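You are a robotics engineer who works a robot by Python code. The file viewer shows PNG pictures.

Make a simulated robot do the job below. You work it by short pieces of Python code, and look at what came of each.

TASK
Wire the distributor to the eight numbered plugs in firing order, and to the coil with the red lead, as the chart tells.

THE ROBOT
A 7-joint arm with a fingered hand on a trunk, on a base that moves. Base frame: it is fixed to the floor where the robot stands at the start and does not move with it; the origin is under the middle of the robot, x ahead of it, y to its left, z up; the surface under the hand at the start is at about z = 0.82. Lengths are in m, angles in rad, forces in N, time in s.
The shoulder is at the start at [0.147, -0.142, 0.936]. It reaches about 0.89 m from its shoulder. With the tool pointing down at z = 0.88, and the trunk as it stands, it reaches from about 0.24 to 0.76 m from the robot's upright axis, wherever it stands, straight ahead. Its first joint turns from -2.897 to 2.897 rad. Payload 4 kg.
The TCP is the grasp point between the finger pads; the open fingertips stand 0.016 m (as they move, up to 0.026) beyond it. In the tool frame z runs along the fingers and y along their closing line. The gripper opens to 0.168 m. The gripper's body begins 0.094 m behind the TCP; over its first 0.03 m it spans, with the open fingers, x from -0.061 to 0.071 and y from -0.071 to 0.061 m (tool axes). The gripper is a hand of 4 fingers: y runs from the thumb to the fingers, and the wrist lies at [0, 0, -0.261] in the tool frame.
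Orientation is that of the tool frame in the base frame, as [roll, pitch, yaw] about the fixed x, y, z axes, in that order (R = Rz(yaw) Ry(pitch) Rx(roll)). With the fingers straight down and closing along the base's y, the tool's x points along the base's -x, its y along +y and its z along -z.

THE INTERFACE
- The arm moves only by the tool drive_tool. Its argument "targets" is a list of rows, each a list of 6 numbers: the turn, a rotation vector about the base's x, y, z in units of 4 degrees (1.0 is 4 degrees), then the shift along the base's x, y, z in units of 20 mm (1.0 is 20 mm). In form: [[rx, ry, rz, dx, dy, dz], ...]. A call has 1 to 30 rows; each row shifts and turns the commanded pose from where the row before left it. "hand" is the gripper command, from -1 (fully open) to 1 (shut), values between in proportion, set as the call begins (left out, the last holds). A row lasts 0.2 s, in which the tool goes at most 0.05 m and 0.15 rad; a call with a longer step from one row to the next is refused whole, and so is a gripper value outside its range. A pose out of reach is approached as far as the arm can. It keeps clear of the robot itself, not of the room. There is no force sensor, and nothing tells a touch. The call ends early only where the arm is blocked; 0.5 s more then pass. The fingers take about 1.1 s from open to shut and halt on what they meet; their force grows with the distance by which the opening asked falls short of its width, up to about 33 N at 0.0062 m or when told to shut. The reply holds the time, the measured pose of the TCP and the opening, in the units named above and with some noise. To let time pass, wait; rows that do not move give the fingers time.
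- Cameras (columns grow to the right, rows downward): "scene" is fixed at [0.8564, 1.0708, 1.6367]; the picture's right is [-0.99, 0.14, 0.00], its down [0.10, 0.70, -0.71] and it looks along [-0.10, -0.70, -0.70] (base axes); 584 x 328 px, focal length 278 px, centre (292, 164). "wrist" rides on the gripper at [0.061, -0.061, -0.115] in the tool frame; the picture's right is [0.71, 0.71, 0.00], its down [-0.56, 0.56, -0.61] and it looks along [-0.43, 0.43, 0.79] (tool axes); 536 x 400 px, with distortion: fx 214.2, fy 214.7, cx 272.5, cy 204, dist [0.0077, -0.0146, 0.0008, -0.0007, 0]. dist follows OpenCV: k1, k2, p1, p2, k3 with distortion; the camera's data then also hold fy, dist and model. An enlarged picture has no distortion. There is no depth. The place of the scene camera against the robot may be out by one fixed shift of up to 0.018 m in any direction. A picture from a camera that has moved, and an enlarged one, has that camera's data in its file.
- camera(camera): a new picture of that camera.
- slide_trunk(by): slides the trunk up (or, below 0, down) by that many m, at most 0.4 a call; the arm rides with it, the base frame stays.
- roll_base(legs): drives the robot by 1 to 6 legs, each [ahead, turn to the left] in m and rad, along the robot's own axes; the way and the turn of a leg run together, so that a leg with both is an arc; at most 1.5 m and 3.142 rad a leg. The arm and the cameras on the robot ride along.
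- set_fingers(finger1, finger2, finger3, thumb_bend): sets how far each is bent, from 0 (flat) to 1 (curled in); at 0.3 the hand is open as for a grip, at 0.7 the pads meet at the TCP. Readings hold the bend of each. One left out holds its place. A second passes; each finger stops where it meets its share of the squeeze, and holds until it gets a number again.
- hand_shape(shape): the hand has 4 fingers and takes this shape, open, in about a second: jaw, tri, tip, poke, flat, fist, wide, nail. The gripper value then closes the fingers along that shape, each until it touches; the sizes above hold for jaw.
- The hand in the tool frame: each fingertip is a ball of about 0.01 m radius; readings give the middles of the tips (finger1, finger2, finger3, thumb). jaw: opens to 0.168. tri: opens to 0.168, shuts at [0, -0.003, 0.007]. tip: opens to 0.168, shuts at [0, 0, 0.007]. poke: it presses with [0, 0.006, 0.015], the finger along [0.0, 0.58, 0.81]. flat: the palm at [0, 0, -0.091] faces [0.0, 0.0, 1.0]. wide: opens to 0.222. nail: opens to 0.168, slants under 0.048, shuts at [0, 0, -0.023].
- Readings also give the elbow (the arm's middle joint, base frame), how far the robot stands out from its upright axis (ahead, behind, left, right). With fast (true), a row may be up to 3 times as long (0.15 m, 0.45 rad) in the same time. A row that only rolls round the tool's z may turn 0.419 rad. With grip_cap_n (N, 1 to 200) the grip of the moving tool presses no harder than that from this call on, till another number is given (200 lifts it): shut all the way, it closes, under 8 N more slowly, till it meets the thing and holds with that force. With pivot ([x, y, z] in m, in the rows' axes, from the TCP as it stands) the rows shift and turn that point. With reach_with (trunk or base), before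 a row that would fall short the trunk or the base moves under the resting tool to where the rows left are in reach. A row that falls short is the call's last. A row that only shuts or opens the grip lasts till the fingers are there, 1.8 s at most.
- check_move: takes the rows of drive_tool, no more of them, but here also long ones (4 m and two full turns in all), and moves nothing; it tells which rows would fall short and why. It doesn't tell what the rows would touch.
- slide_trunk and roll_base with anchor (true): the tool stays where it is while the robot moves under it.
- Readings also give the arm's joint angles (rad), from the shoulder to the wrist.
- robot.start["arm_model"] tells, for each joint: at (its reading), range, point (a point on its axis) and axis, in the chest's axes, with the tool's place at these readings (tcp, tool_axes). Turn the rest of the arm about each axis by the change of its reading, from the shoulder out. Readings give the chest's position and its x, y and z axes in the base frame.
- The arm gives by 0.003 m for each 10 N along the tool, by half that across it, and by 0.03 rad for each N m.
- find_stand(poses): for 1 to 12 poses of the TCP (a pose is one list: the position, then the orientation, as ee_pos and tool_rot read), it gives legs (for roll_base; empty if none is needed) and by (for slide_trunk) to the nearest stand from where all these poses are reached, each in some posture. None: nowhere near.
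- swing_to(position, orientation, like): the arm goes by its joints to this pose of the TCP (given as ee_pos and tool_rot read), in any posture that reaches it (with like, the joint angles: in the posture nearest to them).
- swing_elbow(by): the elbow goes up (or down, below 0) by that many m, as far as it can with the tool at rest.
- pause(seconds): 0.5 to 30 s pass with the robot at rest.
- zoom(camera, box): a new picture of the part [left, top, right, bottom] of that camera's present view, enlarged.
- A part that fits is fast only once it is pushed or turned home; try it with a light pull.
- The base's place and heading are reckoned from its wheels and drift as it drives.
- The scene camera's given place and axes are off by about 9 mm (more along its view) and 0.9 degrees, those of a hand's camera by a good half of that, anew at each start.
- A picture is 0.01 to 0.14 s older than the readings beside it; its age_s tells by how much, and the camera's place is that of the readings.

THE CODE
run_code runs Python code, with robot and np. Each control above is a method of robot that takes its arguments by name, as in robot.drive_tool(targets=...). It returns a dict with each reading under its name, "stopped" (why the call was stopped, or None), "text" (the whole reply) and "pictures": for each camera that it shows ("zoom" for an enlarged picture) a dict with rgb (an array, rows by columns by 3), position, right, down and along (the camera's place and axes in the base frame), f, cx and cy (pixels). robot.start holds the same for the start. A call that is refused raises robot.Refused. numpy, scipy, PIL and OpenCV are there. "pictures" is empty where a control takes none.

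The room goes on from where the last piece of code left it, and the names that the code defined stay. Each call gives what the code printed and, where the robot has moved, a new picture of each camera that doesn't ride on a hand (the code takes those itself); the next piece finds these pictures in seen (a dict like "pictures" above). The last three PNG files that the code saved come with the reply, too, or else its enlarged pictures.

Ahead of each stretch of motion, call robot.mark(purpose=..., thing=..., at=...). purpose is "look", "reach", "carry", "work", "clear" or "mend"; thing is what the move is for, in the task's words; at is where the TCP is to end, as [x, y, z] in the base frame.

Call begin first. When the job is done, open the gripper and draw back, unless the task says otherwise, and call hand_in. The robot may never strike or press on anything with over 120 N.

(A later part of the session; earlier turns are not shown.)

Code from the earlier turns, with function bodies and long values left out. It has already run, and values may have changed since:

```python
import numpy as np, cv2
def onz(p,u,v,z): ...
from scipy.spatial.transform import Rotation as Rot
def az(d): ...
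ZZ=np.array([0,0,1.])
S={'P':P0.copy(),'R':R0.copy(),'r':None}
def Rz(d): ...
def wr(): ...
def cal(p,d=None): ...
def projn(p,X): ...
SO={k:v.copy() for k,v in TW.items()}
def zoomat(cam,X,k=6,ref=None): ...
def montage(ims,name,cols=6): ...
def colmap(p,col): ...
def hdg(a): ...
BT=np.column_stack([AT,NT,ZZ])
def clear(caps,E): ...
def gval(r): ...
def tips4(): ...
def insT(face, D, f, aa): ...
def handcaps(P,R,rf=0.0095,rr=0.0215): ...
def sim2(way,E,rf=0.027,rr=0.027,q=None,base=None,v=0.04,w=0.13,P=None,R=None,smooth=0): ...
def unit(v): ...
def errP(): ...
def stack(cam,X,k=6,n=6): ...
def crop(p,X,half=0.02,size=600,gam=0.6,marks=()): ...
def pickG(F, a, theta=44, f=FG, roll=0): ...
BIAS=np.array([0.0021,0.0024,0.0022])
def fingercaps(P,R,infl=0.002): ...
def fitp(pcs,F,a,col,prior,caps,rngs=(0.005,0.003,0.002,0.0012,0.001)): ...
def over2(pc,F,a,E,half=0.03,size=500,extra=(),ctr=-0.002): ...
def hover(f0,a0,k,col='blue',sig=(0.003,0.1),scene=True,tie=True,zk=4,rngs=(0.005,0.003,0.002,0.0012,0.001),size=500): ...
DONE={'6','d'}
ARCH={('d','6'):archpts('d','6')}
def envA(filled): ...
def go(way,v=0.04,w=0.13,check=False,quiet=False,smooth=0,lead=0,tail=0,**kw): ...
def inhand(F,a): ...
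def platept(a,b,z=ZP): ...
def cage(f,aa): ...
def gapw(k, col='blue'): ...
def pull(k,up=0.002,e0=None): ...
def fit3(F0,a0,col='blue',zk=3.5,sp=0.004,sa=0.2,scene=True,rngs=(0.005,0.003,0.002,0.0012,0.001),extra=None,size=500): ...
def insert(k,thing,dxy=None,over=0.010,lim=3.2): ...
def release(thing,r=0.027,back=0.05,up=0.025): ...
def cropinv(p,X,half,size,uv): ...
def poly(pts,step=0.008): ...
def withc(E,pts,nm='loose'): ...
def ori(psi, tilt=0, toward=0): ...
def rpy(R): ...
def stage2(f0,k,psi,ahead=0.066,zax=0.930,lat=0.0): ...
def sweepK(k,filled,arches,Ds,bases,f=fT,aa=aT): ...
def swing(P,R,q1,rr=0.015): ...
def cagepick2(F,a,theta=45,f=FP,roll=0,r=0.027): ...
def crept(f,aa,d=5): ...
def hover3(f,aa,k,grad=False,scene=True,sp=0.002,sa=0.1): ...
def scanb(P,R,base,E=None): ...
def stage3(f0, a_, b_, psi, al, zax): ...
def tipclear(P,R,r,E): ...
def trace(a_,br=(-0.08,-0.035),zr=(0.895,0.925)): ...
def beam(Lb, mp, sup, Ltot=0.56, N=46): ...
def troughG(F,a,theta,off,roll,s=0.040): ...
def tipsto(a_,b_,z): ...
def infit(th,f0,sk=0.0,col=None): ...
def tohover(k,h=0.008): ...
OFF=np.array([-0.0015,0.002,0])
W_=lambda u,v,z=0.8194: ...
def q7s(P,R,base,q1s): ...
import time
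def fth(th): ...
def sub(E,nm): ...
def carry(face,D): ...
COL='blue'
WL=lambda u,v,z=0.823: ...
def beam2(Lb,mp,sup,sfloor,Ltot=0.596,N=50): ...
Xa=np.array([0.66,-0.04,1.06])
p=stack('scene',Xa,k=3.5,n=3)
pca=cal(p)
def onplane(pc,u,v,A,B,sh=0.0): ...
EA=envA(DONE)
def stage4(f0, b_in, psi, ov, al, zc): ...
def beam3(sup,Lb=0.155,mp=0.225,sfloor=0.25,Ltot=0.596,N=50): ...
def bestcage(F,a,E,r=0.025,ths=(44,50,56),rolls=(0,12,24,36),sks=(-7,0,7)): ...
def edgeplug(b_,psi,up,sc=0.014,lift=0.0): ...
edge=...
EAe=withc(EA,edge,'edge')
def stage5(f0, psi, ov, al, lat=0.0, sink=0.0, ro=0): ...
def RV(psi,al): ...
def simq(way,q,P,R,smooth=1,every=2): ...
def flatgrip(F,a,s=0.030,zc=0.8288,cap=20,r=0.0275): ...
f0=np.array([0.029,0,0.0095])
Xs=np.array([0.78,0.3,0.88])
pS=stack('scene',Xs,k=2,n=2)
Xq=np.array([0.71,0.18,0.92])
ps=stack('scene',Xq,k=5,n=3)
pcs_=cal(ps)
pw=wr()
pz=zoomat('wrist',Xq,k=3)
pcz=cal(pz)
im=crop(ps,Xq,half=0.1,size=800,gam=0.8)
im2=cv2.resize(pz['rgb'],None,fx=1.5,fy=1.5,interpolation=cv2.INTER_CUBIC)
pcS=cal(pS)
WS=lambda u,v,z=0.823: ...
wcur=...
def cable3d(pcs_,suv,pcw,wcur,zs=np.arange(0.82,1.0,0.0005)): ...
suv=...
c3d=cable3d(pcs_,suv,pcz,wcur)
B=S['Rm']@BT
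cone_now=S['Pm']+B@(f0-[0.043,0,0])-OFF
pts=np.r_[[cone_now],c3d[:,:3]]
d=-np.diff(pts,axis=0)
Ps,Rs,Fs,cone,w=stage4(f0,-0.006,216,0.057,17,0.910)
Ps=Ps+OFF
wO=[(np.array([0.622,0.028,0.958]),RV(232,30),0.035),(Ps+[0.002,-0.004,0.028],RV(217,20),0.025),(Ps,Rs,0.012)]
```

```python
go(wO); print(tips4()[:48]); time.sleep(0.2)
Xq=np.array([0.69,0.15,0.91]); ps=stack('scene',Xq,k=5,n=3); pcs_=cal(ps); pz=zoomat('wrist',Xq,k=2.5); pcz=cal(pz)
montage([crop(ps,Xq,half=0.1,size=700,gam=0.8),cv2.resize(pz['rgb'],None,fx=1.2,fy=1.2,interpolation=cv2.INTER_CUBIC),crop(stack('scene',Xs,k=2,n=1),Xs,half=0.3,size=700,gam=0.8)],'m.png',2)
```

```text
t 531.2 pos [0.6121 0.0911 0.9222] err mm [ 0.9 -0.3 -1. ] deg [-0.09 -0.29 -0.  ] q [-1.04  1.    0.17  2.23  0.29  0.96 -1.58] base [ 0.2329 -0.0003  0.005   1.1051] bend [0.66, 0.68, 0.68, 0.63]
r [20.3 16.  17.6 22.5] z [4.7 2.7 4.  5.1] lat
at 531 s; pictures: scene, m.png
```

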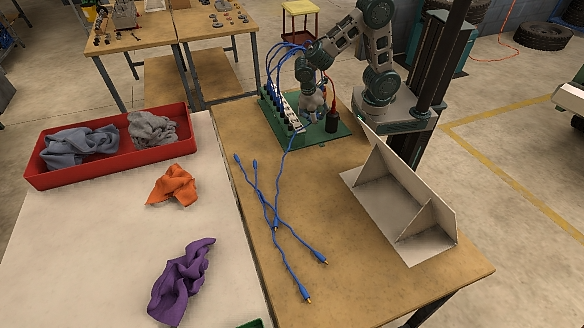

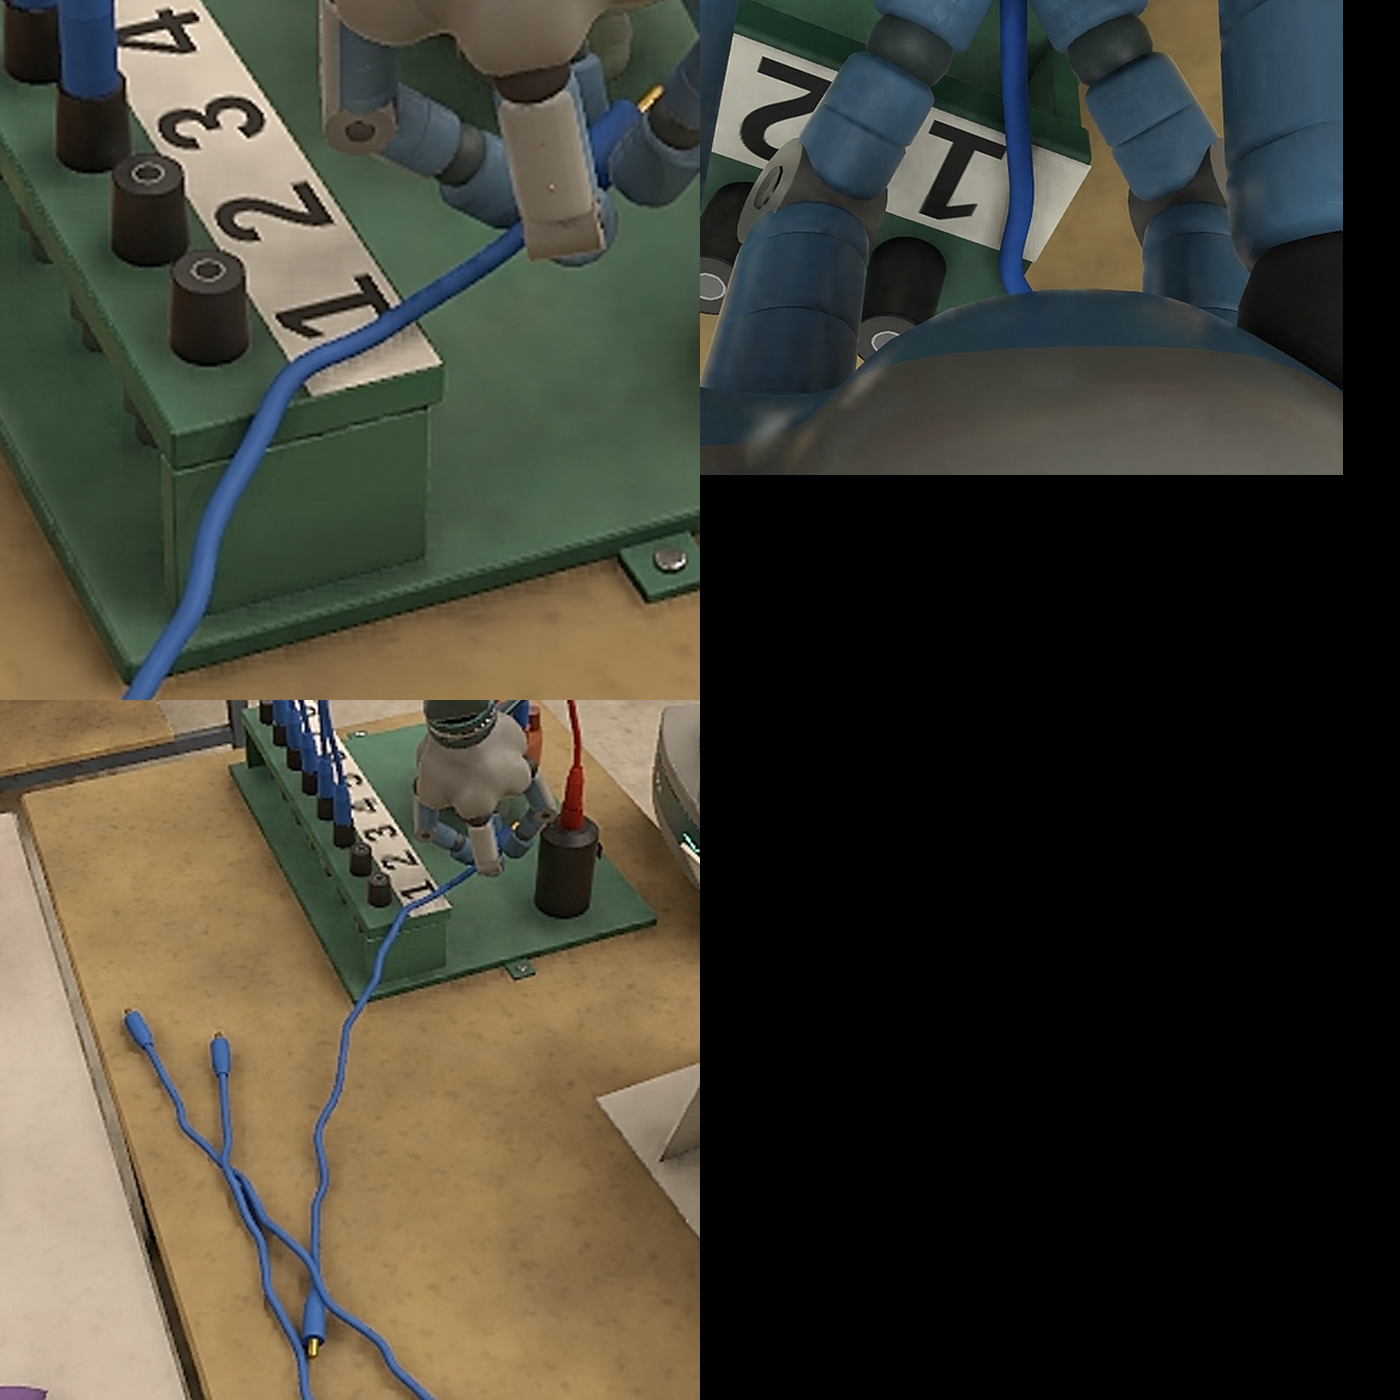

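```python
robot.mark(purpose='reach',thing='blue lead, near plug (regrip)',at=[0.612,0.094,0.897])
go([(S['P']+[0,0,-0.006],S['R'],0.003)],hand=gval(0.028),tail=3,quiet=True); time.sleep(1.0); print(tips4())
a0=az(216)*np.cos(np.radians(20))-ZZ*np.sin(np.radians(20)); F0=np.array([cone[0],cone[1],0.893])+0.043*a0+OFF
F,a,ims=fit3(F0,a0,col='blue',scene=False,sp=0.01,zk=2.8,rngs=(0.01,0.006,0.004,0.002,0.001))
ps=stack('scene',F,n=3)
montage(ims+[over2(cal(ps),F-OFF,a,None,half=0.06,size=500,ctr=-0.03),cv2.resize(wr()['rgb'],None,fx=1.1,fy=1.1)],'m.png',3)
```

```text
r [28.1 28.5 27.8 26.8] z [7.  6.4 7.4 6.1] lat [ 0.9  0.7  0.7 -0.6] zW [0.915  0.9043 0.9033 0.9158]
F [0.6023 0.0654 0.8645] heading 220.6 slope 1.1 cone z 0.8653 [(55, 0.23)]
at 533 s; pictures: scene, m.png
```

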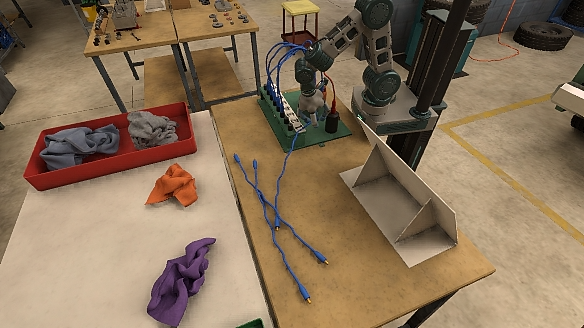

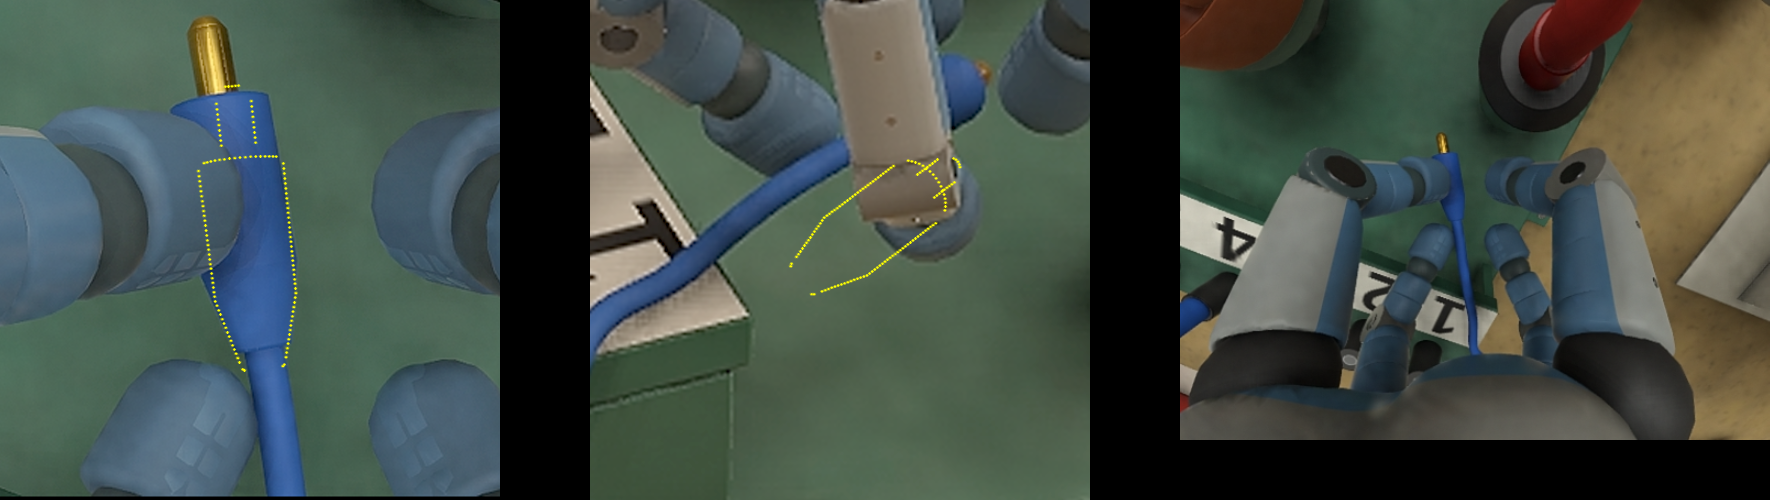

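```python
pz=stack('wrist',F0-0.012*a0,k=2.8,n=2); pcz=cal(pz); pcs_=cal(ps); caps=fingercaps(S['Pm'],S['Rm'])
res=[]
for sl in (5,14):
  for zc in (0.897,0.905):
    a1=az(222)*np.cos(np.radians(sl))-ZZ*np.sin(np.radians(sl)); F1=np.array([cone[0]+0.003,cone[1]-0.004,zc])+0.043*a1+OFF
    Fx,ax_,info,_=fitp([pcz],F1,a1,'blue',lambda F,a:np.r_[(F-F1)/0.01,(a-a1)/0.3],caps,(0.006,0.004,0.002,0.001))
    print(Fx,'%.1f %.1f'%(hdg(ax_),-np.degrees(np.arcsin(ax_[2]))),Fx-0.043*ax_,info); res.append((info[0][0]/(info[0][1]+0.1),Fx,ax_))
_,F,a=max(res,key=lambda x:x[0])
montage([over2(pcz,F,a,None,half=0.05,size=600,ctr=-0.018),over2(pcs_,F-OFF,a,None,half=0.05,size=600,ctr=-0.03)],'m.png',2)
```

```text
[0.5984 0.0631 0.8809] 223.9 6.3 [0.6291 0.0928 0.8856] [(60, 0.13)]
[0.598  0.0649 0.8936] 220.9 -2.0 [0.6305 0.0931 0.8921] [(41, 0.28)]
[0.5941 0.0565 0.8677] 226.8 13.4 [0.6227 0.087  0.8777] [(85, 0.11)]
[0.6023 0.0663 0.8731] 218.8 -18.7 [0.6341 0.0918 0.8594] [(52, 0.22)]
at 533 s; pictures: m.png
```

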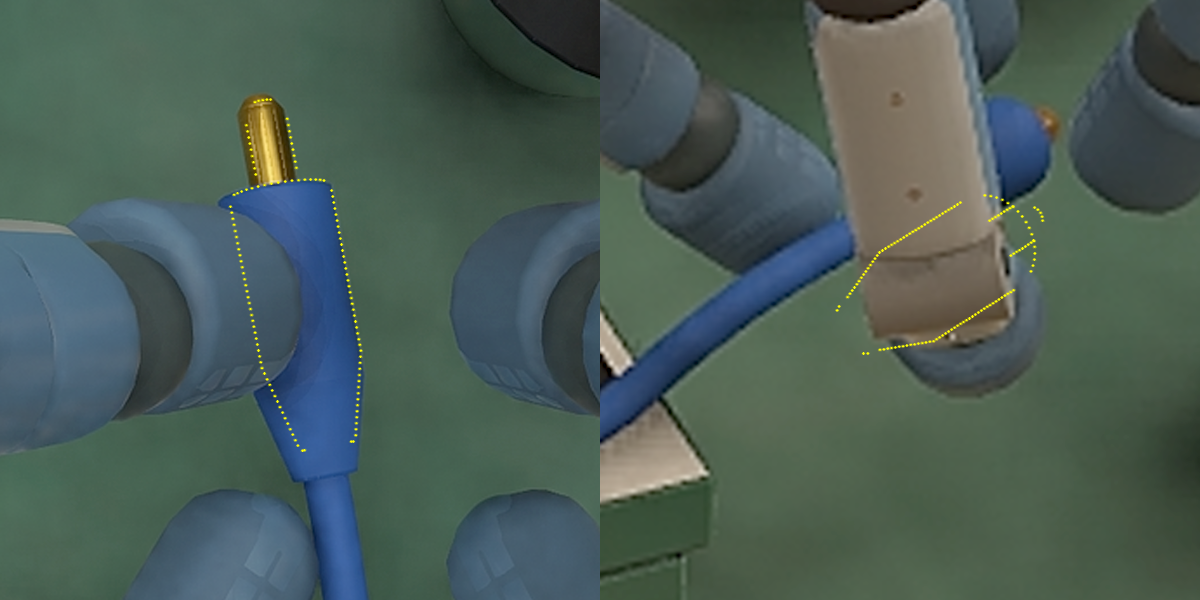

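```python
o=pcz['position']; F1=o+(F-o)*0.88; c1=o+(F-0.047*a-o)*0.885; a1=unit(F1-c1); print(F1,c1)
F,a,info,_=fitp([pcz],F1,a1,'blue',lambda F,a:np.r_[(F-F1)/0.004,(a-a1)/0.15],caps,(0.003,0.002,0.001,0.001))
print(F,'%.1f %.1f'%(hdg(a),-np.degrees(np.arcsin(a[2]))),F-0.043*a,info)
montage([over2(pcz,F,a,None,half=0.05,size=600,ctr=-0.018),over2(pcs_,F-OFF,a,None,half=0.05,size=600,ctr=-0.03)],'m.png',2)
f,aa=inhand(F,a); cage(f,aa)
EO=(EAe[0]+OFF,EAe[1]); print(bestcage(F,a,EO,r=0.026,ths=(44,50),rolls=(0,10,20),sks=(0,5)))
```

```text
[0.5909 0.058  0.8891] [0.6188 0.0874 0.8979]
[0.5929 0.0577 0.8832] 226.9 19.4 [0.6206 0.0873 0.8975] [(91, 0.04)]
front s 27.3 off -25.0 lat 19.9; rear s 57.8 off -2.0 lat 19.9; 
[(11.3, 50, 20, 5, 'dist1', 'coil'), (7.8, 44, 20, 5, 'dist3', 'plate'), (7.5, 44, 20, 0, 'dist3', 'plate'), (7.2, 50, 20, 0, 'dist1', 'coil'), (6.5, 50, 10, 5, 'dist3', 'plate'), (6.3, 50, 10, 0, 'dist3', 'plate'), (2.4, 44, 10, 5, 'dist3', 'plate'), (2.1, 44, 10, 0, 'dist3', 'plate'), (1.2, 50, 0, 5, 'dist3', 'plate'), (0.9, 50, 0, 0, 'dist3', 'plate'), (-2.8, 44, 0, 5, 'dist3', 'plate'), (-3.6, 44, 0, 0, 'dist3', 'plate')]
at 533 s; pictures: m.png
```

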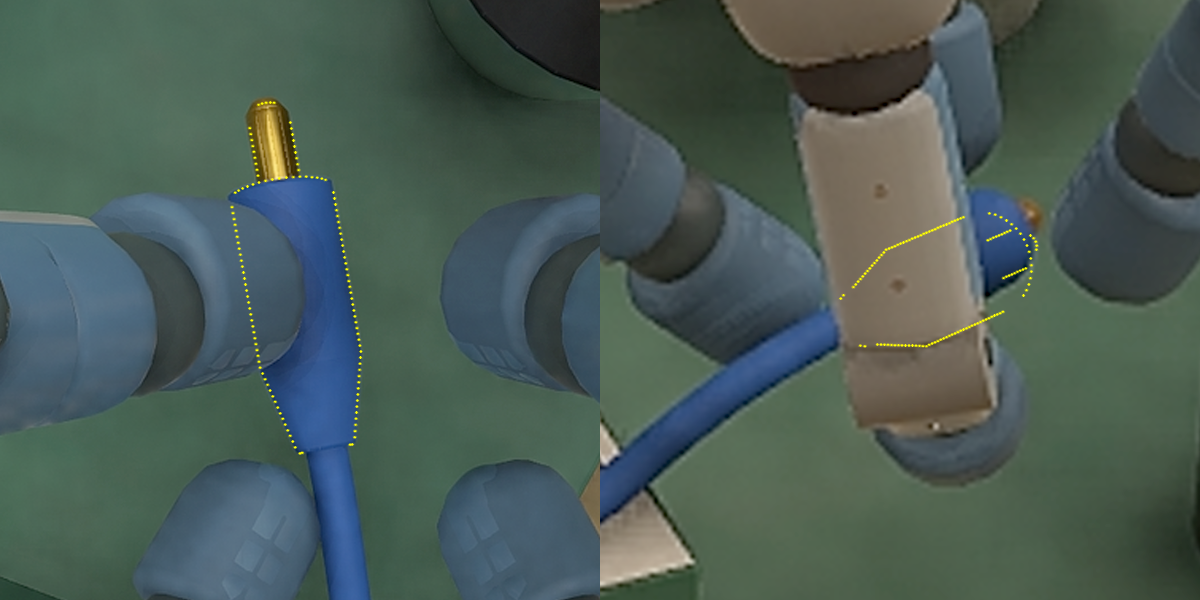

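```python
c1=F-0.043*a; F1=o+(F-o)*0.965+[-0.0005,-0.0005,0]; a1=unit(F1-c1)
F,a,info,_=fitp([pcz],F1,a1,'blue',lambda F,a:np.r_[(F-F1)/0.003,(a-a1)/0.1],caps,(0.0015,0.001,0.001))
print(F,'%.1f %.1f'%(hdg(a),-np.degrees(np.arcsin(a[2]))),F-0.043*a,info)
montage([over2(pcz,F,a,None,half=0.05,size=600,ctr=-0.018),over2(pcs_,F-OFF,a,None,half=0.05,size=600,ctr=-0.03)],'m.png',2)
f,aa=inhand(F,a); cage(f,aa); print(bestcage(F,a,EO,r=0.027,ths=(46,52),rolls=(8,15,22),sks=(0,4)))
```

```text
[0.5928 0.0577 0.8833] 226.8 19.1 [0.6206 0.0873 0.8974] [(91, 0.04)]
front s 27.2 off -25.0 lat 19.9; rear s 57.7 off -2.1 lat 19.9; 
[(9.4, 46, 22, 4, 'dist3', 'plate'), (9.1, 46, 22, 0, 'dist3', 'plate'), (8.7, 52, 22, 4, 'dist1', 'coil'), (7.7, 52, 15, 4, 'cam', 'archC'), (6.0, 52, 8, 4, 'dist3', 'plate'), (5.8, 52, 8, 0, 'dist3', 'plate'), (5.7, 46, 15, 4, 'dist3', 'plate'), (5.4, 52, 15, 0, 'dist1', 'coil'), (5.4, 46, 15, 0, 'dist3', 'plate'), (4.3, 52, 22, 0, 'cam', 'Pcoil'), (2.0, 46, 8, 4, 'dist3', 'plate'), (1.7, 46, 8, 0, 'dist3', 'plate')]
at 533 s; pictures: m.png
```

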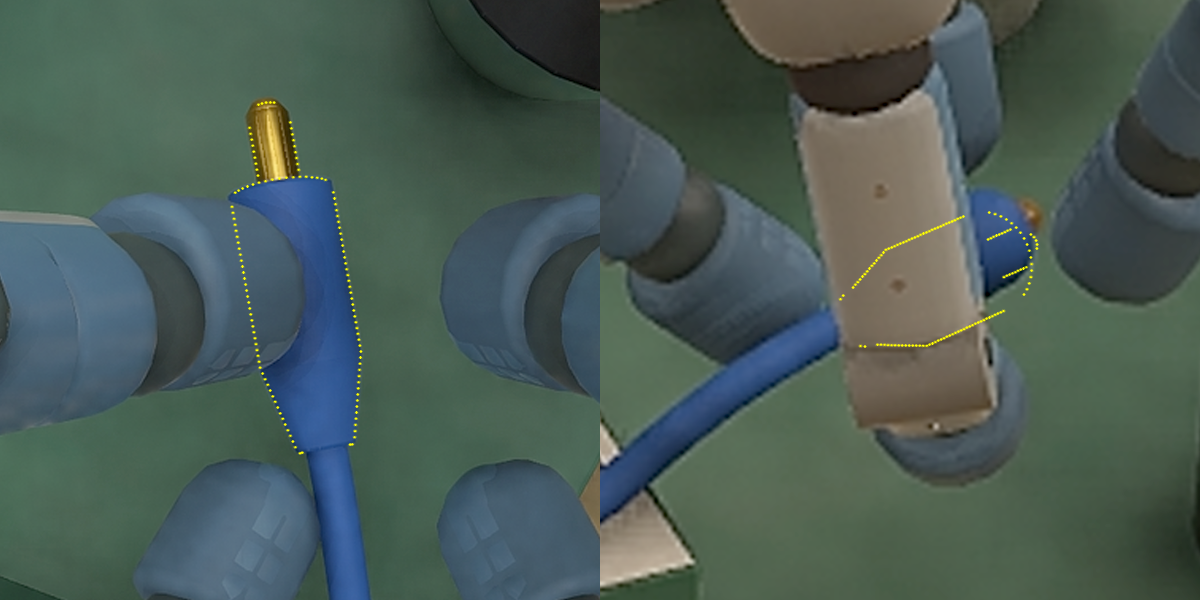

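```python
def cageto(F,a,th,ro,sk=0,pre=0.012,E=None,r=0.028):
    n_=unit(-ZZ-a*(-ZZ@a)); a2=Rot.from_rotvec(n_*np.radians(sk)).apply(a); Pk,Rk=pickG(F-0.03*a+0.03*a2,a2,th,f=fth(th),roll=ro); e=errP()*0.5
    n=-Rk[:,2]; n=unit(n-a*(n@a)*0.8); way=[(Pk-e+pre*n,Rk,0.012),(Pk-e,Rk,0.007)]
    sim2(way,E,r,r); go(way,w=0.1,quiet=True); print('resid',np.round((S['Pm']-Pk)*1000,1),np.round(S['q'],2))
    f,aa=inhand(F,a); f,aa,ims=hover(f,aa,None,col=COL,sig=(0.003,0.08),scene=False); cage(f,aa); return f,aa,ims
f,aa,ims=cageto(F,a,47,18,3,E=EO); montage(ims,'m.png',1)
```

```text
rows 4 unreached 0 margin 0.31 skel 0.158 arm (0.092, 'j6', 'archb') hand (0.0077, 'dist3', 'plate', array([0.612, 0.081, 0.902])) q [-1.17  0.88  0.32  2.26  0.58  0.78 -1.46]
resid [-0.5  0.2 -0.6] [-1.16  0.86  0.32  2.26  0.58  0.78 -1.44]

face [18.  -6.3 28.7] skew -5.8 theta 42.5 [(85, 0.04)] r [28.1 28.5 27.8 26.8] z [7.  6.4 7.4 6.1] lat 
front s 16.3 off -15.6 lat 19.9; rear s 42.2 off 13.1 lat 19.9;
at 534 s; pictures: scene, m.png
```

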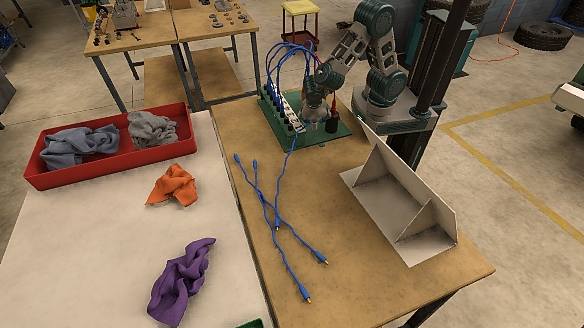

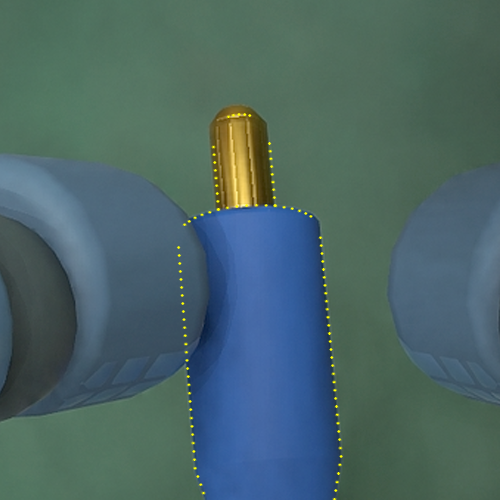

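```python
B=S['Rm']@BT
go([(S['P']-0.003*B[:,1],S['R'],0.003)],hand=1.0,grip_cap_n=15,tail=4,quiet=True); print(tips4())
f,aa,ims=infit(40,(0.018,0,0.031)); montage(ims+[crop(stack('scene',Xs,k=2,n=1),Xs,half=0.3,size=700,gam=0.8)],'m.png',2)
```

```text
r [15.6 17.9 16.  14.9] z [5.6 6.1 6.2 6.5] lat [-0.1 -0.2 -0.2  0.4] zW [0.8991 0.8893 0.8969 0.9044]
face [16.2 -0.4 31.2] theta 39.9 skew -2.4 [(44, 0.09)] F [0.5954 0.0578 0.8812] hdg 228.4 up -24.9
front s 22.6 off -12.1 lat 10.6; rear s 37.3 off 5.5 lat 12.0;
at 536 s; pictures: scene, m.png
```

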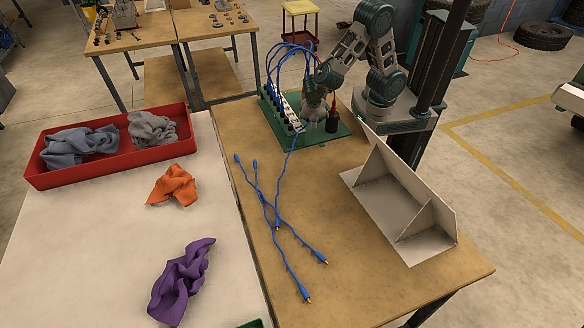

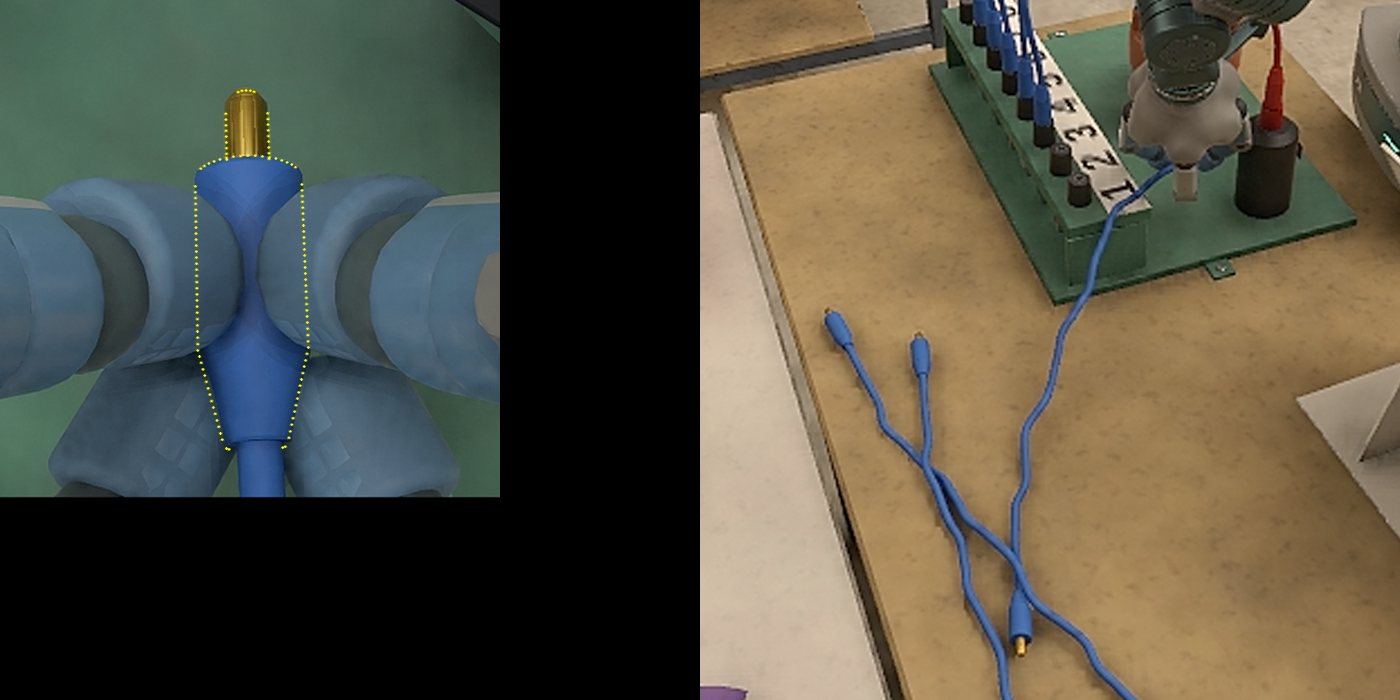

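```python
f_,a_=crept(f,aa,5); rs=0.016
for D in (30,45,60,75,90):
    P,R=insT(SO['8'],D,f_,a_); c=clear(handcaps(P,R,rs,rs),EA); c2=clear(handcaps(P,R,0.025,0.025),EA); print(D,'%.1f/%.1f'%(c[0]*1000,c2[0]*1000),c[1:],scanb(P,R,S['base']),'||',q7s(P,R,S['base'],[0.2,0.6,1.0]))
D=55; Ph,Rh=insT(SO['8']+[0,0,0.0235],D,f_,a_); Ph=Ph+OFF
w8=[(S['P']+[0.002,0.012,0.04],S['R'],0.018),(np.array([0.68,0.16,1.01]),ori(232,12,232),0.04),(np.array([0.82,0.14,1.08]),ori(250,0,0),0.045),(np.array([0.885,0.0,1.13]),ori(258,8,20),0.045),(np.array([0.895,-0.16,1.13]),ori(252,14,30),0.045),(np.array([0.855,-0.27,1.07]),ori(243,24,45),0.04),(Ph+[0.003,-0.025,0.025],Rh,0.025),(Ph,Rh,0.012)]
q=sim2(w8,EAe,rs,rs,smooth=1); simq(w8,S['q'],S['P'],S['R'],every=4); go(w8,check=True,smooth=1)
```

```text
30 8.2/2.8 ('prox2', 'P7') -0.6:m0.42 sk240 c36 | -0.2:m0.59 sk293 c18 | 0.2:m0.52 sk357 c32 | 0.6:m0.40 sk420 c39 | 1.0:m0.45 sk472 c80 | 1.4:m0.66 sk510 c80 | 1.8:m0.92 sk529 c80 || 0.2: m0.52 q7 -1.77 | 0.6: m0.40 q7 -1.68 | 1.0: m0.45 q7 -1.51
45 11.6/8.4 ('tipt', 't8') -0.2:m0.38 sk293 c18 | 0.2:m0.56 sk357 c32 | 0.6:m0.60 sk420 c39 | 1.0:m0.64 sk472 c88 | 1.4:m0.73 sk510 c109 | 1.8:m0.67 sk529 c110 || 0.2: m0.56 q7 -1.86 | 0.6: m0.60 q7 -1.81 | 1.0: m0.64 q7 -1.67
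60 11.7/10.8 ('tipt', 't8') 0.2:m0.36 sk357 c32 | 0.6:m0.50 sk420 c39 | 1.0:m0.54 sk472 c88 | 1.4:m0.50 sk510 c131 || 0.2: m0.36 q7 -1.86 | 0.6: m0.50 q7 -1.88 | 1.0: m0.54 q7 -1.75
75 11.6/13.0 ('tipt', 't8') 0.6:m0.25 sk420 c39 | 1.0:m0.27 sk472 c88 || 0.6: m0.25 q7 -1.80 | 1.0: m0.27 q7 -1.68
90 11.7/13.2 ('tipt', 't8')  || 
rows 17 unreached 6 margin 0.04 skel 0.164 arm (0.016, 'link1', 'Pcoil') hand (0.0195, 'tip2', 'P7', array([ 0.794, -0.218,  0.988])) q [ 0.65  0.23  0.44  1.79 -0.97  0.83 -1.78]
[0.615 0.083 0.916] True [-1.16  0.85  0.28  2.24  0.6   0.82 -1.48]
[0.636 0.113 0.964] True [-1.12  0.79  0.17  2.12  0.62  1.02 -1.65]
[0.677 0.149 1.003] True [-1.02  0.75  0.14  1.93  0.46  1.21 -1.81]
[0.758 0.148 1.049] True [-0.85  0.68  0.21  1.65  0.3   1.34 -1.98]
[0.845 0.08  1.1  ] True [-0.6   0.69  0.31  1.33 -0.17  1.45 -1.97]
[ 0.888 -0.081  1.128] False [ 0.34 -0.06  0.41  1.1  -0.96  1.41 -1.41]
[ 0.889 -0.122  1.126] False [ 0.42 -0.05  0.45  1.06 -1.05  1.38 -1.38]
[ 0.887 -0.159  1.119] False [ 0.51 -0.05  0.5   1.   -1.17  1.34 -1.31]
[ 0.88  -0.192  1.109] False [ 0.6  -0.06  0.58  0.94 -1.31  1.29 -1.21]
[ 0.872 -0.219  1.096] False [ 0.63 -0.01  0.61  0.94 -1.35  1.23 -1.22]
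[ 0.862 -0.241  1.082] False [ 0.69  0.    0.67  0.91 -1.43  1.18 -1.17]
[ 0.828 -0.256  1.043] True [ 0.67  0.16  0.54  1.35 -1.17  1.02 -1.52]
[ 0.797 -0.231  1.001] True [ 0.67  0.22  0.46  1.7  -1.04  0.88 -1.7 ]
28 would fall short: row 15, 16 (row 15: the arm can't take that pose from this posture; short by 0.018 m and 0.017 rad; another posture of the arm reaches the last pose; with reach_with the robot looks for a place from which the rows are in reach)
fingertips at the last pose, as now bent (base frame): [[0.781, -0.216, 0.976], [0.793, -0.2, 0.99], [0.811, -0.216, 0.988], [0.799, -0.229, 0.976]]
at 536 s; pictures: scene
```

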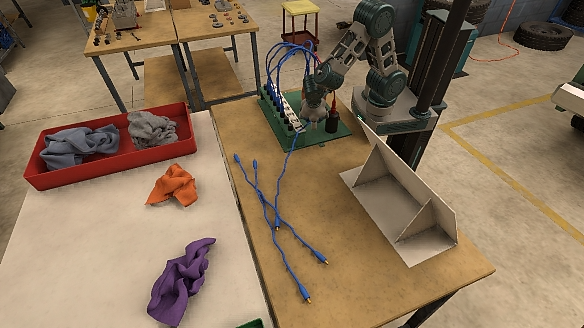

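```python
D=48; Ph,Rh=insT(SO['8']+[0,0,0.0235],D,f_,a_); Ph=Ph+OFF
w8=[(S['P']+[0.002,0.012,0.04],S['R'],0.018),(np.array([0.68,0.16,1.01]),ori(232,12,232),0.04),(np.array([0.82,0.14,1.08]),ori(248,0,0),0.045),(np.array([0.882,0.0,1.12]),ori(252,4,340),0.045),(np.array([0.892,-0.16,1.12]),ori(248,8,340),0.045),(np.array([0.855,-0.262,1.06]),ori(238,20,20),0.04),(Ph+[0.003,-0.025,0.025],Rh,0.025),(Ph,Rh,0.012)]
q=sim2(w8,EAe,rs,rs,smooth=1); simq(w8,S['q'],S['P'],S['R'],every=4); go(w8,check=True,smooth=1)
Ea=sub(EA,['archb','archc','archd','arche','archf','archC']); sim2(w8[:6],Ea,rs,rs,smooth=1)
for k in ARCH: print(k,ARCH[k].max(0))
```

```text
rows 19 unreached 0 margin 0.32 skel 0.164 arm (0.016, 'link1', 'Pcoil') hand (0.0179, 'prox2', 'archf', array([ 0.794, -0.218,  0.988])) q [ 0.27  0.77  0.44  1.78 -0.99  0.86 -1.8 ]
[0.615 0.083 0.916] True [-1.16  0.85  0.28  2.24  0.6   0.82 -1.48]
[0.635 0.112 0.963] True [-1.12  0.79  0.17  2.13  0.62  1.02 -1.65]
[0.676 0.148 1.003] True [-1.03  0.75  0.14  1.94  0.46  1.21 -1.8 ]
[0.761 0.147 1.05 ] True [-0.85  0.69  0.21  1.64  0.29  1.34 -1.97]
[0.848 0.07  1.098] True [-0.6   0.63  0.35  1.28  0.12  1.48 -2.15]
[ 0.886 -0.092  1.118] True [-0.3   0.6   0.44  1.08  0.1   1.51 -2.4 ]
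[ 0.873 -0.21   1.09 ] True [ 0.09  0.55  0.39  1.27 -0.58  1.27 -1.94]
[ 0.842 -0.255  1.05 ] True [ 0.24  0.63  0.41  1.45 -0.85  1.05 -1.82]
[ 0.81  -0.246  1.023] True [ 0.33  0.67  0.46  1.58 -1.06  0.95 -1.67]
[ 0.795 -0.224  0.994] True [ 0.29  0.75  0.45  1.75 -1.01  0.87 -1.77]
27 every row is in reach
fingertips at the last pose, as now bent (base frame): [[0.781, -0.214, 0.976], [0.795, -0.199, 0.99], [0.811, -0.217, 0.988], [0.797, -0.229, 0.976]]
rows 14 unreached 0 margin 0.32 skel 0.164 arm (0.023, 'link1', 'archC') hand (0.0222, 'cam', 'archC', array([0.615, 0.083, 0.915])) q [ 0.2   0.62  0.41  1.39 -0.74  1.08 -1.91]
('d', '6') [ 0.7797 -0.0747  1.1621]
('e', '5') [ 0.7693 -0.0648  1.1621]
('f', '7') [ 0.7901 -0.1388  1.1954]
('c', '3') [0.7618 0.034  1.1722]
Ccoil [0.5986 0.0736 1.1248]
('b', '4') [ 0.7586 -0.0054  1.1881]
at 536 s; pictures: scene
```

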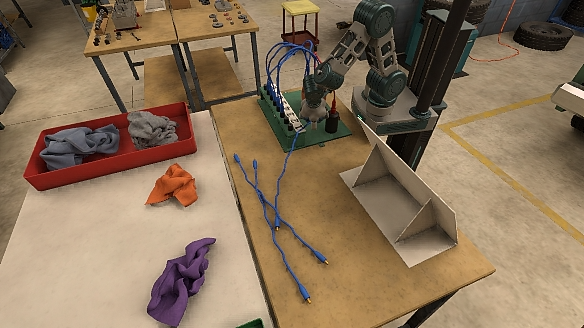

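```python
for key,uvs in {('d','6'):[(535,530),(545,340),(510,220),(470,175),(380,150),(310,130),(240,138),(170,185),(120,260),(115,340),(135,470),(163,580)],
 ('e','5'):[(503,495),(530,330),(510,250),(470,200),(380,155),(300,158),(240,190),(195,260),(150,310),(135,400),(165,520),(195,630)],
 ('f','7'):[(525,470),(560,260),(575,150),(540,108),(480,160),(400,230),(290,310),(200,385),(145,445),(133,525)]}.items():
    A=np.array([onplane(pca,*cropinv(p,Xa,0.19,900,u),SO[key[0]],SO[key[1]]) for u in uvs]); print(key,np.round(A,3).tolist()); ARCH[key]=poly(A,0.006)
EA=envA(DONE); EAe=withc(EA,edge,'edge'); Ea=sub(EA,['archb','archc','archd','arche','archf'])
sim2(w8[:6],Ea,rs,rs,smooth=1); sim2(w8,Ea,rs,rs,smooth=1)
```

```text
('d', '6') [[0.615, -0.075, 1.0], [0.613, -0.074, 1.088], [0.629, -0.078, 1.139], [0.645, -0.082, 1.158], [0.681, -0.09, 1.167], [0.708, -0.097, 1.175], [0.736, -0.104, 1.171], [0.765, -0.111, 1.151], [0.788, -0.116, 1.119], [0.793, -0.117, 1.084], [0.789, -0.116, 1.024], [0.78, -0.114, 0.97]]
('e', '5') [[0.623, -0.109, 0.999], [0.612, -0.113, 1.075], [0.622, -0.109, 1.113], [0.641, -0.104, 1.138], [0.68, -0.092, 1.165], [0.714, -0.081, 1.17], [0.74, -0.074, 1.162], [0.761, -0.067, 1.138], [0.781, -0.061, 1.122], [0.79, -0.059, 1.085], [0.781, -0.061, 1.028], [0.771, -0.064, 0.972]]
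('f', '7') [[0.607, -0.139, 0.994], [0.594, -0.138, 1.094], [0.589, -0.137, 1.141], [0.604, -0.139, 1.16], [0.629, -0.142, 1.138], [0.664, -0.147, 1.109], [0.713, -0.153, 1.074], [0.754, -0.158, 1.04], [0.781, -0.162, 1.012], [0.789, -0.163, 0.972]]
rows 14 unreached 0 margin 0.32 skel 0.164 arm (0.039, 'shoulder', 'archb') hand (0.0475, 'prox1', 'archd', array([ 0.886, -0.091,  1.118])) q [ 0.2   0.62  0.41  1.39 -0.74  1.08 -1.91]
rows 19 unreached 0 margin 0.32 skel 0.164 arm (0.039, 'shoulder', 'archb') hand (0.0219, 'dist2', 'archf', array([ 0.794, -0.218,  0.988])) q [ 0.27  0.77  0.44  1.78 -0.99  0.86 -1.8 ]
at 536 s; pictures: none, as the robot has not moved
```

```python
robot.mark(purpose='carry',thing='blue lead to plug 8',at=list(map(float,Ph)))
go(w8[:7],smooth=1); print(tips4()); time.sleep(0.3)
f,aa,ims=infit(35,f_); 
Xs2=np.array([0.82,0.1,0.9]); montage(ims+[crop(stack('scene',Xs2,k=1.8,n=1),Xs2,half=0.42,size=900,gam=0.8)],'m.png',2)
```

```text
t 541.0 pos [ 0.7962 -0.2443  1.0133] err mm [-0.4 -1.4  0.7] deg [ 0.21  0.14 -0.33] q [ 0.4   0.63  0.46  1.66 -1.09  0.9  -1.65] base [ 0.2313 -0.0016  0.005   1.1066] bend [0.69, 0.66, 0.67, 0.67]
r [12.9 17.9 16.  13. ] z [5.6 7.3 6.2 4.6] lat [ 0.   0.  -0.2  0.1] zW [1.0039 1.0152 1.0141 1.0038]
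face [14.6 -0.7 31.8] theta 37.9 skew -4.0 [(57, 0.06)] F [ 0.8    -0.2385  0.9793] hdg 250.5 up -86.7
front s 24.3 off -12.1 lat 9.1; rear s 36.0 off 5.6 lat 12.1;
at 541 s; pictures: scene, m.png
```

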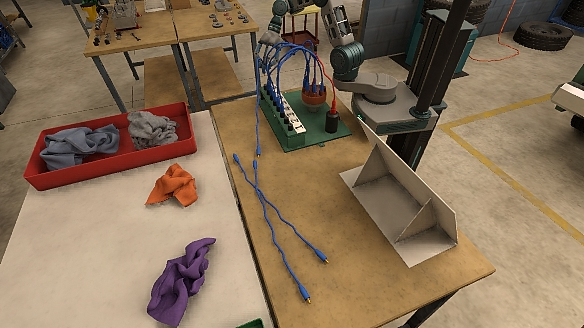

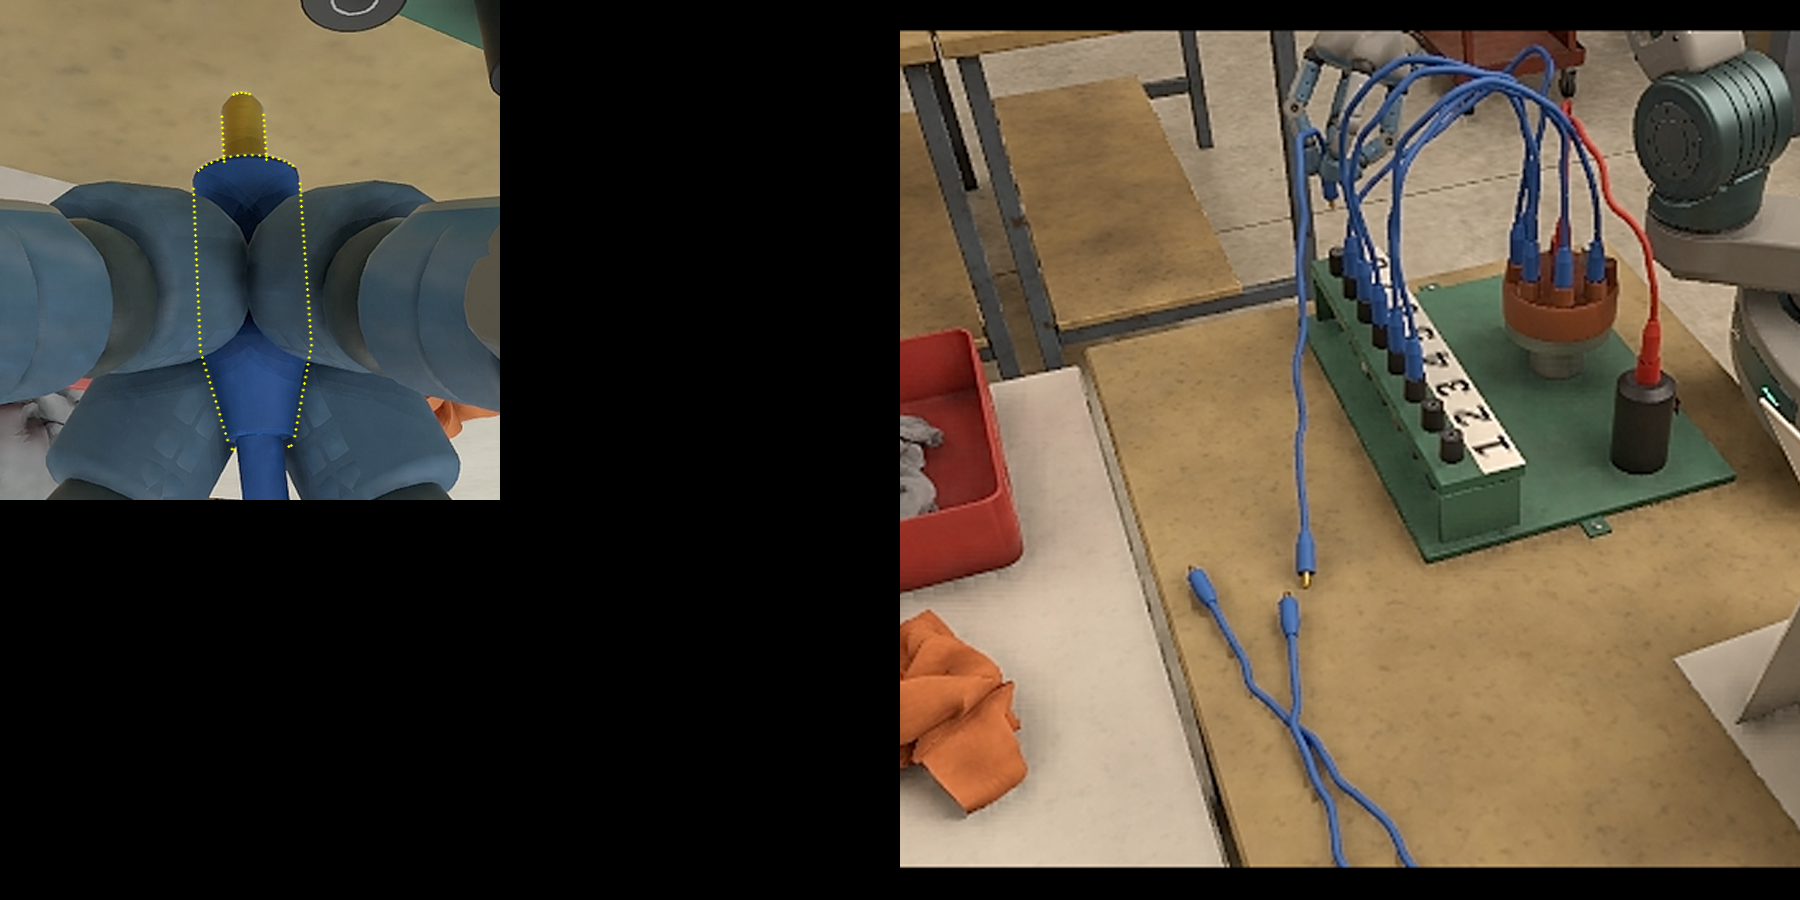

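```python
aa=unit([aa[0],-0.045,aa[2]]); Ph,Rh=insT(SO['8']+[0,0,0.0245],D,f,aa); Ph=Ph+OFF-errP()*0.5
go([(Ph,Rh,0.012)]); time.sleep(0.2)
f,aa,ims=hover(f,aa,'8',col='blue'); cage(f,aa); montage(ims,'m.png',3)
```

```text
t 542.7 pos [ 0.7923 -0.2188  0.9875] err mm [-0.9 -1.2 -0.1] deg [-0.23  0.18 -0.06] q [ 0.35  0.7   0.45  1.82 -1.01  0.81 -1.81] base [ 0.2315 -0.0015  0.005   1.1066] bend [0.69, 0.66, 0.67, 0.67]
wrist hole off [-3.1  2.1] sc 24; scene hole off [ 0.1 -0.2] sc 39; 
face [13.7 -4.1 31.8] skew -3.1 theta 37.7 [(41, 0.07), (72, 0.13)] r [12.9 17.8 16.  13. ] z [5.6 6.  6.2 4.6] lat 
tip-hole [-1.2 -2.1  8.3] lean [ 0.2 -0.4]
front s 24.1 off -12.7 lat 9.1; rear s 36.2 off 4.5 lat 12.0;
at 543 s; pictures: scene, m.png
```

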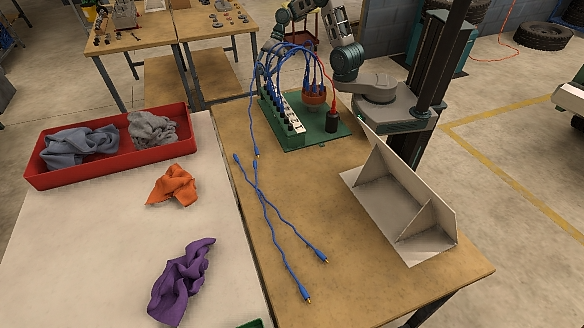

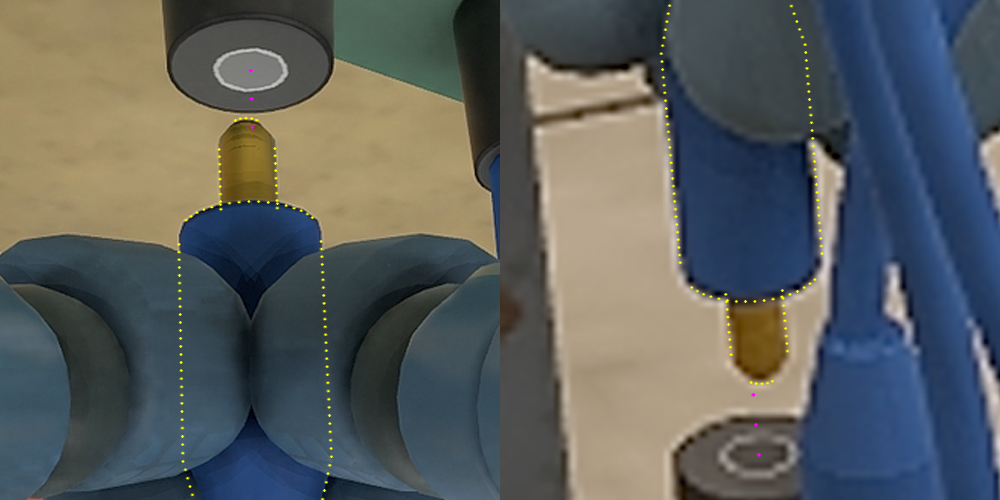

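```python
BIAS[:]=errP(); insert('8','blue lead onto plug 8',dxy=np.array([-0.0002,0]))
```

```text
entered, extra give mm 0.5 r [12.9 18.1 16.  13. ] z [5.6 7.2 6.2 4.6] lat 
pressed, give mm 8.0 xy [-1.7 -0.8] r [11.8 17.4 16.  11.7] z [5.3 6.1 6.2 6.4] lat
at 546 s; pictures: scene, m.png
```

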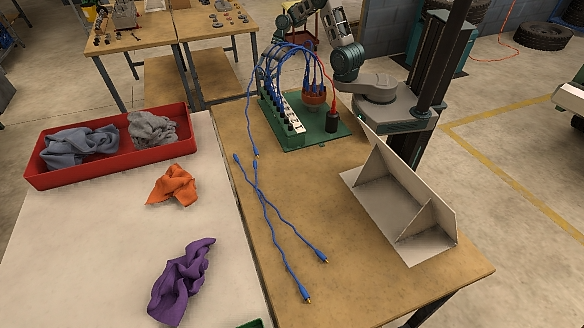

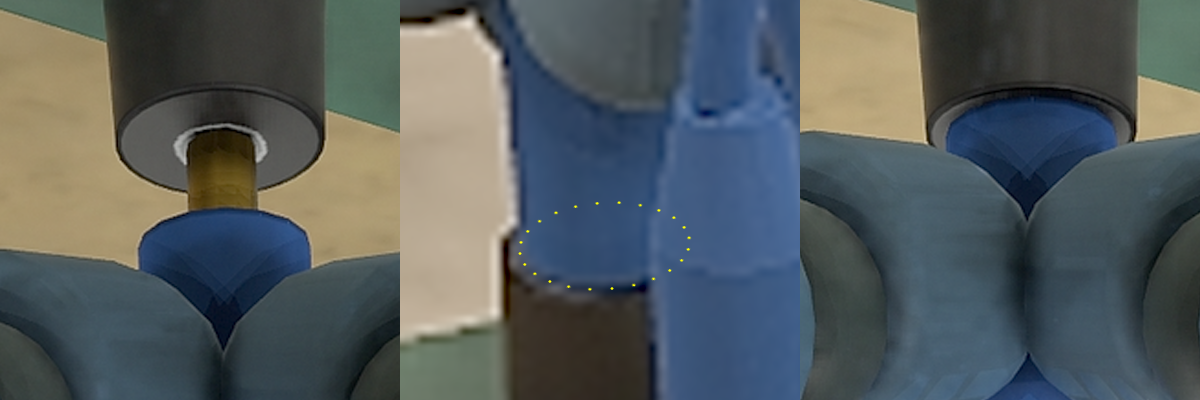

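```python
pull('8'); time.sleep(0.2); i1=gapw('8'); DONE.add('8')
release('lead on plug 8',r=0.026,back=0.05,up=0.035); time.sleep(0.8)
Xe=np.array([0.885,0.15,0.835]); p2=stack('scene',Xe,n=4)
montage([i1,crop(p2,Xe,half=0.06,size=600),crop(stack('scene',Xs2,k=1.8,n=1),np.array([0.82,0.0,0.95]),half=0.32,size=600,gam=0.8)],'m.png',3)
```

```text
pull, err z mm -1.8 r [13.9 17.4 16.  11.7] z [4.8 6.1 6.2 6.4] lat 
t 550.2 pos [ 0.7608 -0.2541  1.0146] err mm [-0.5 -0.7  0.8] deg [-0.02 -0.13  0.1 ] q [ 0.46  0.68  0.43  1.75 -1.16  0.9  -1.72] base [ 0.2315 -0.0017  0.005   1.1066] bend [0.63, 0.62, 0.62, 0.62]
at 550 s; pictures: scene, m.png
```

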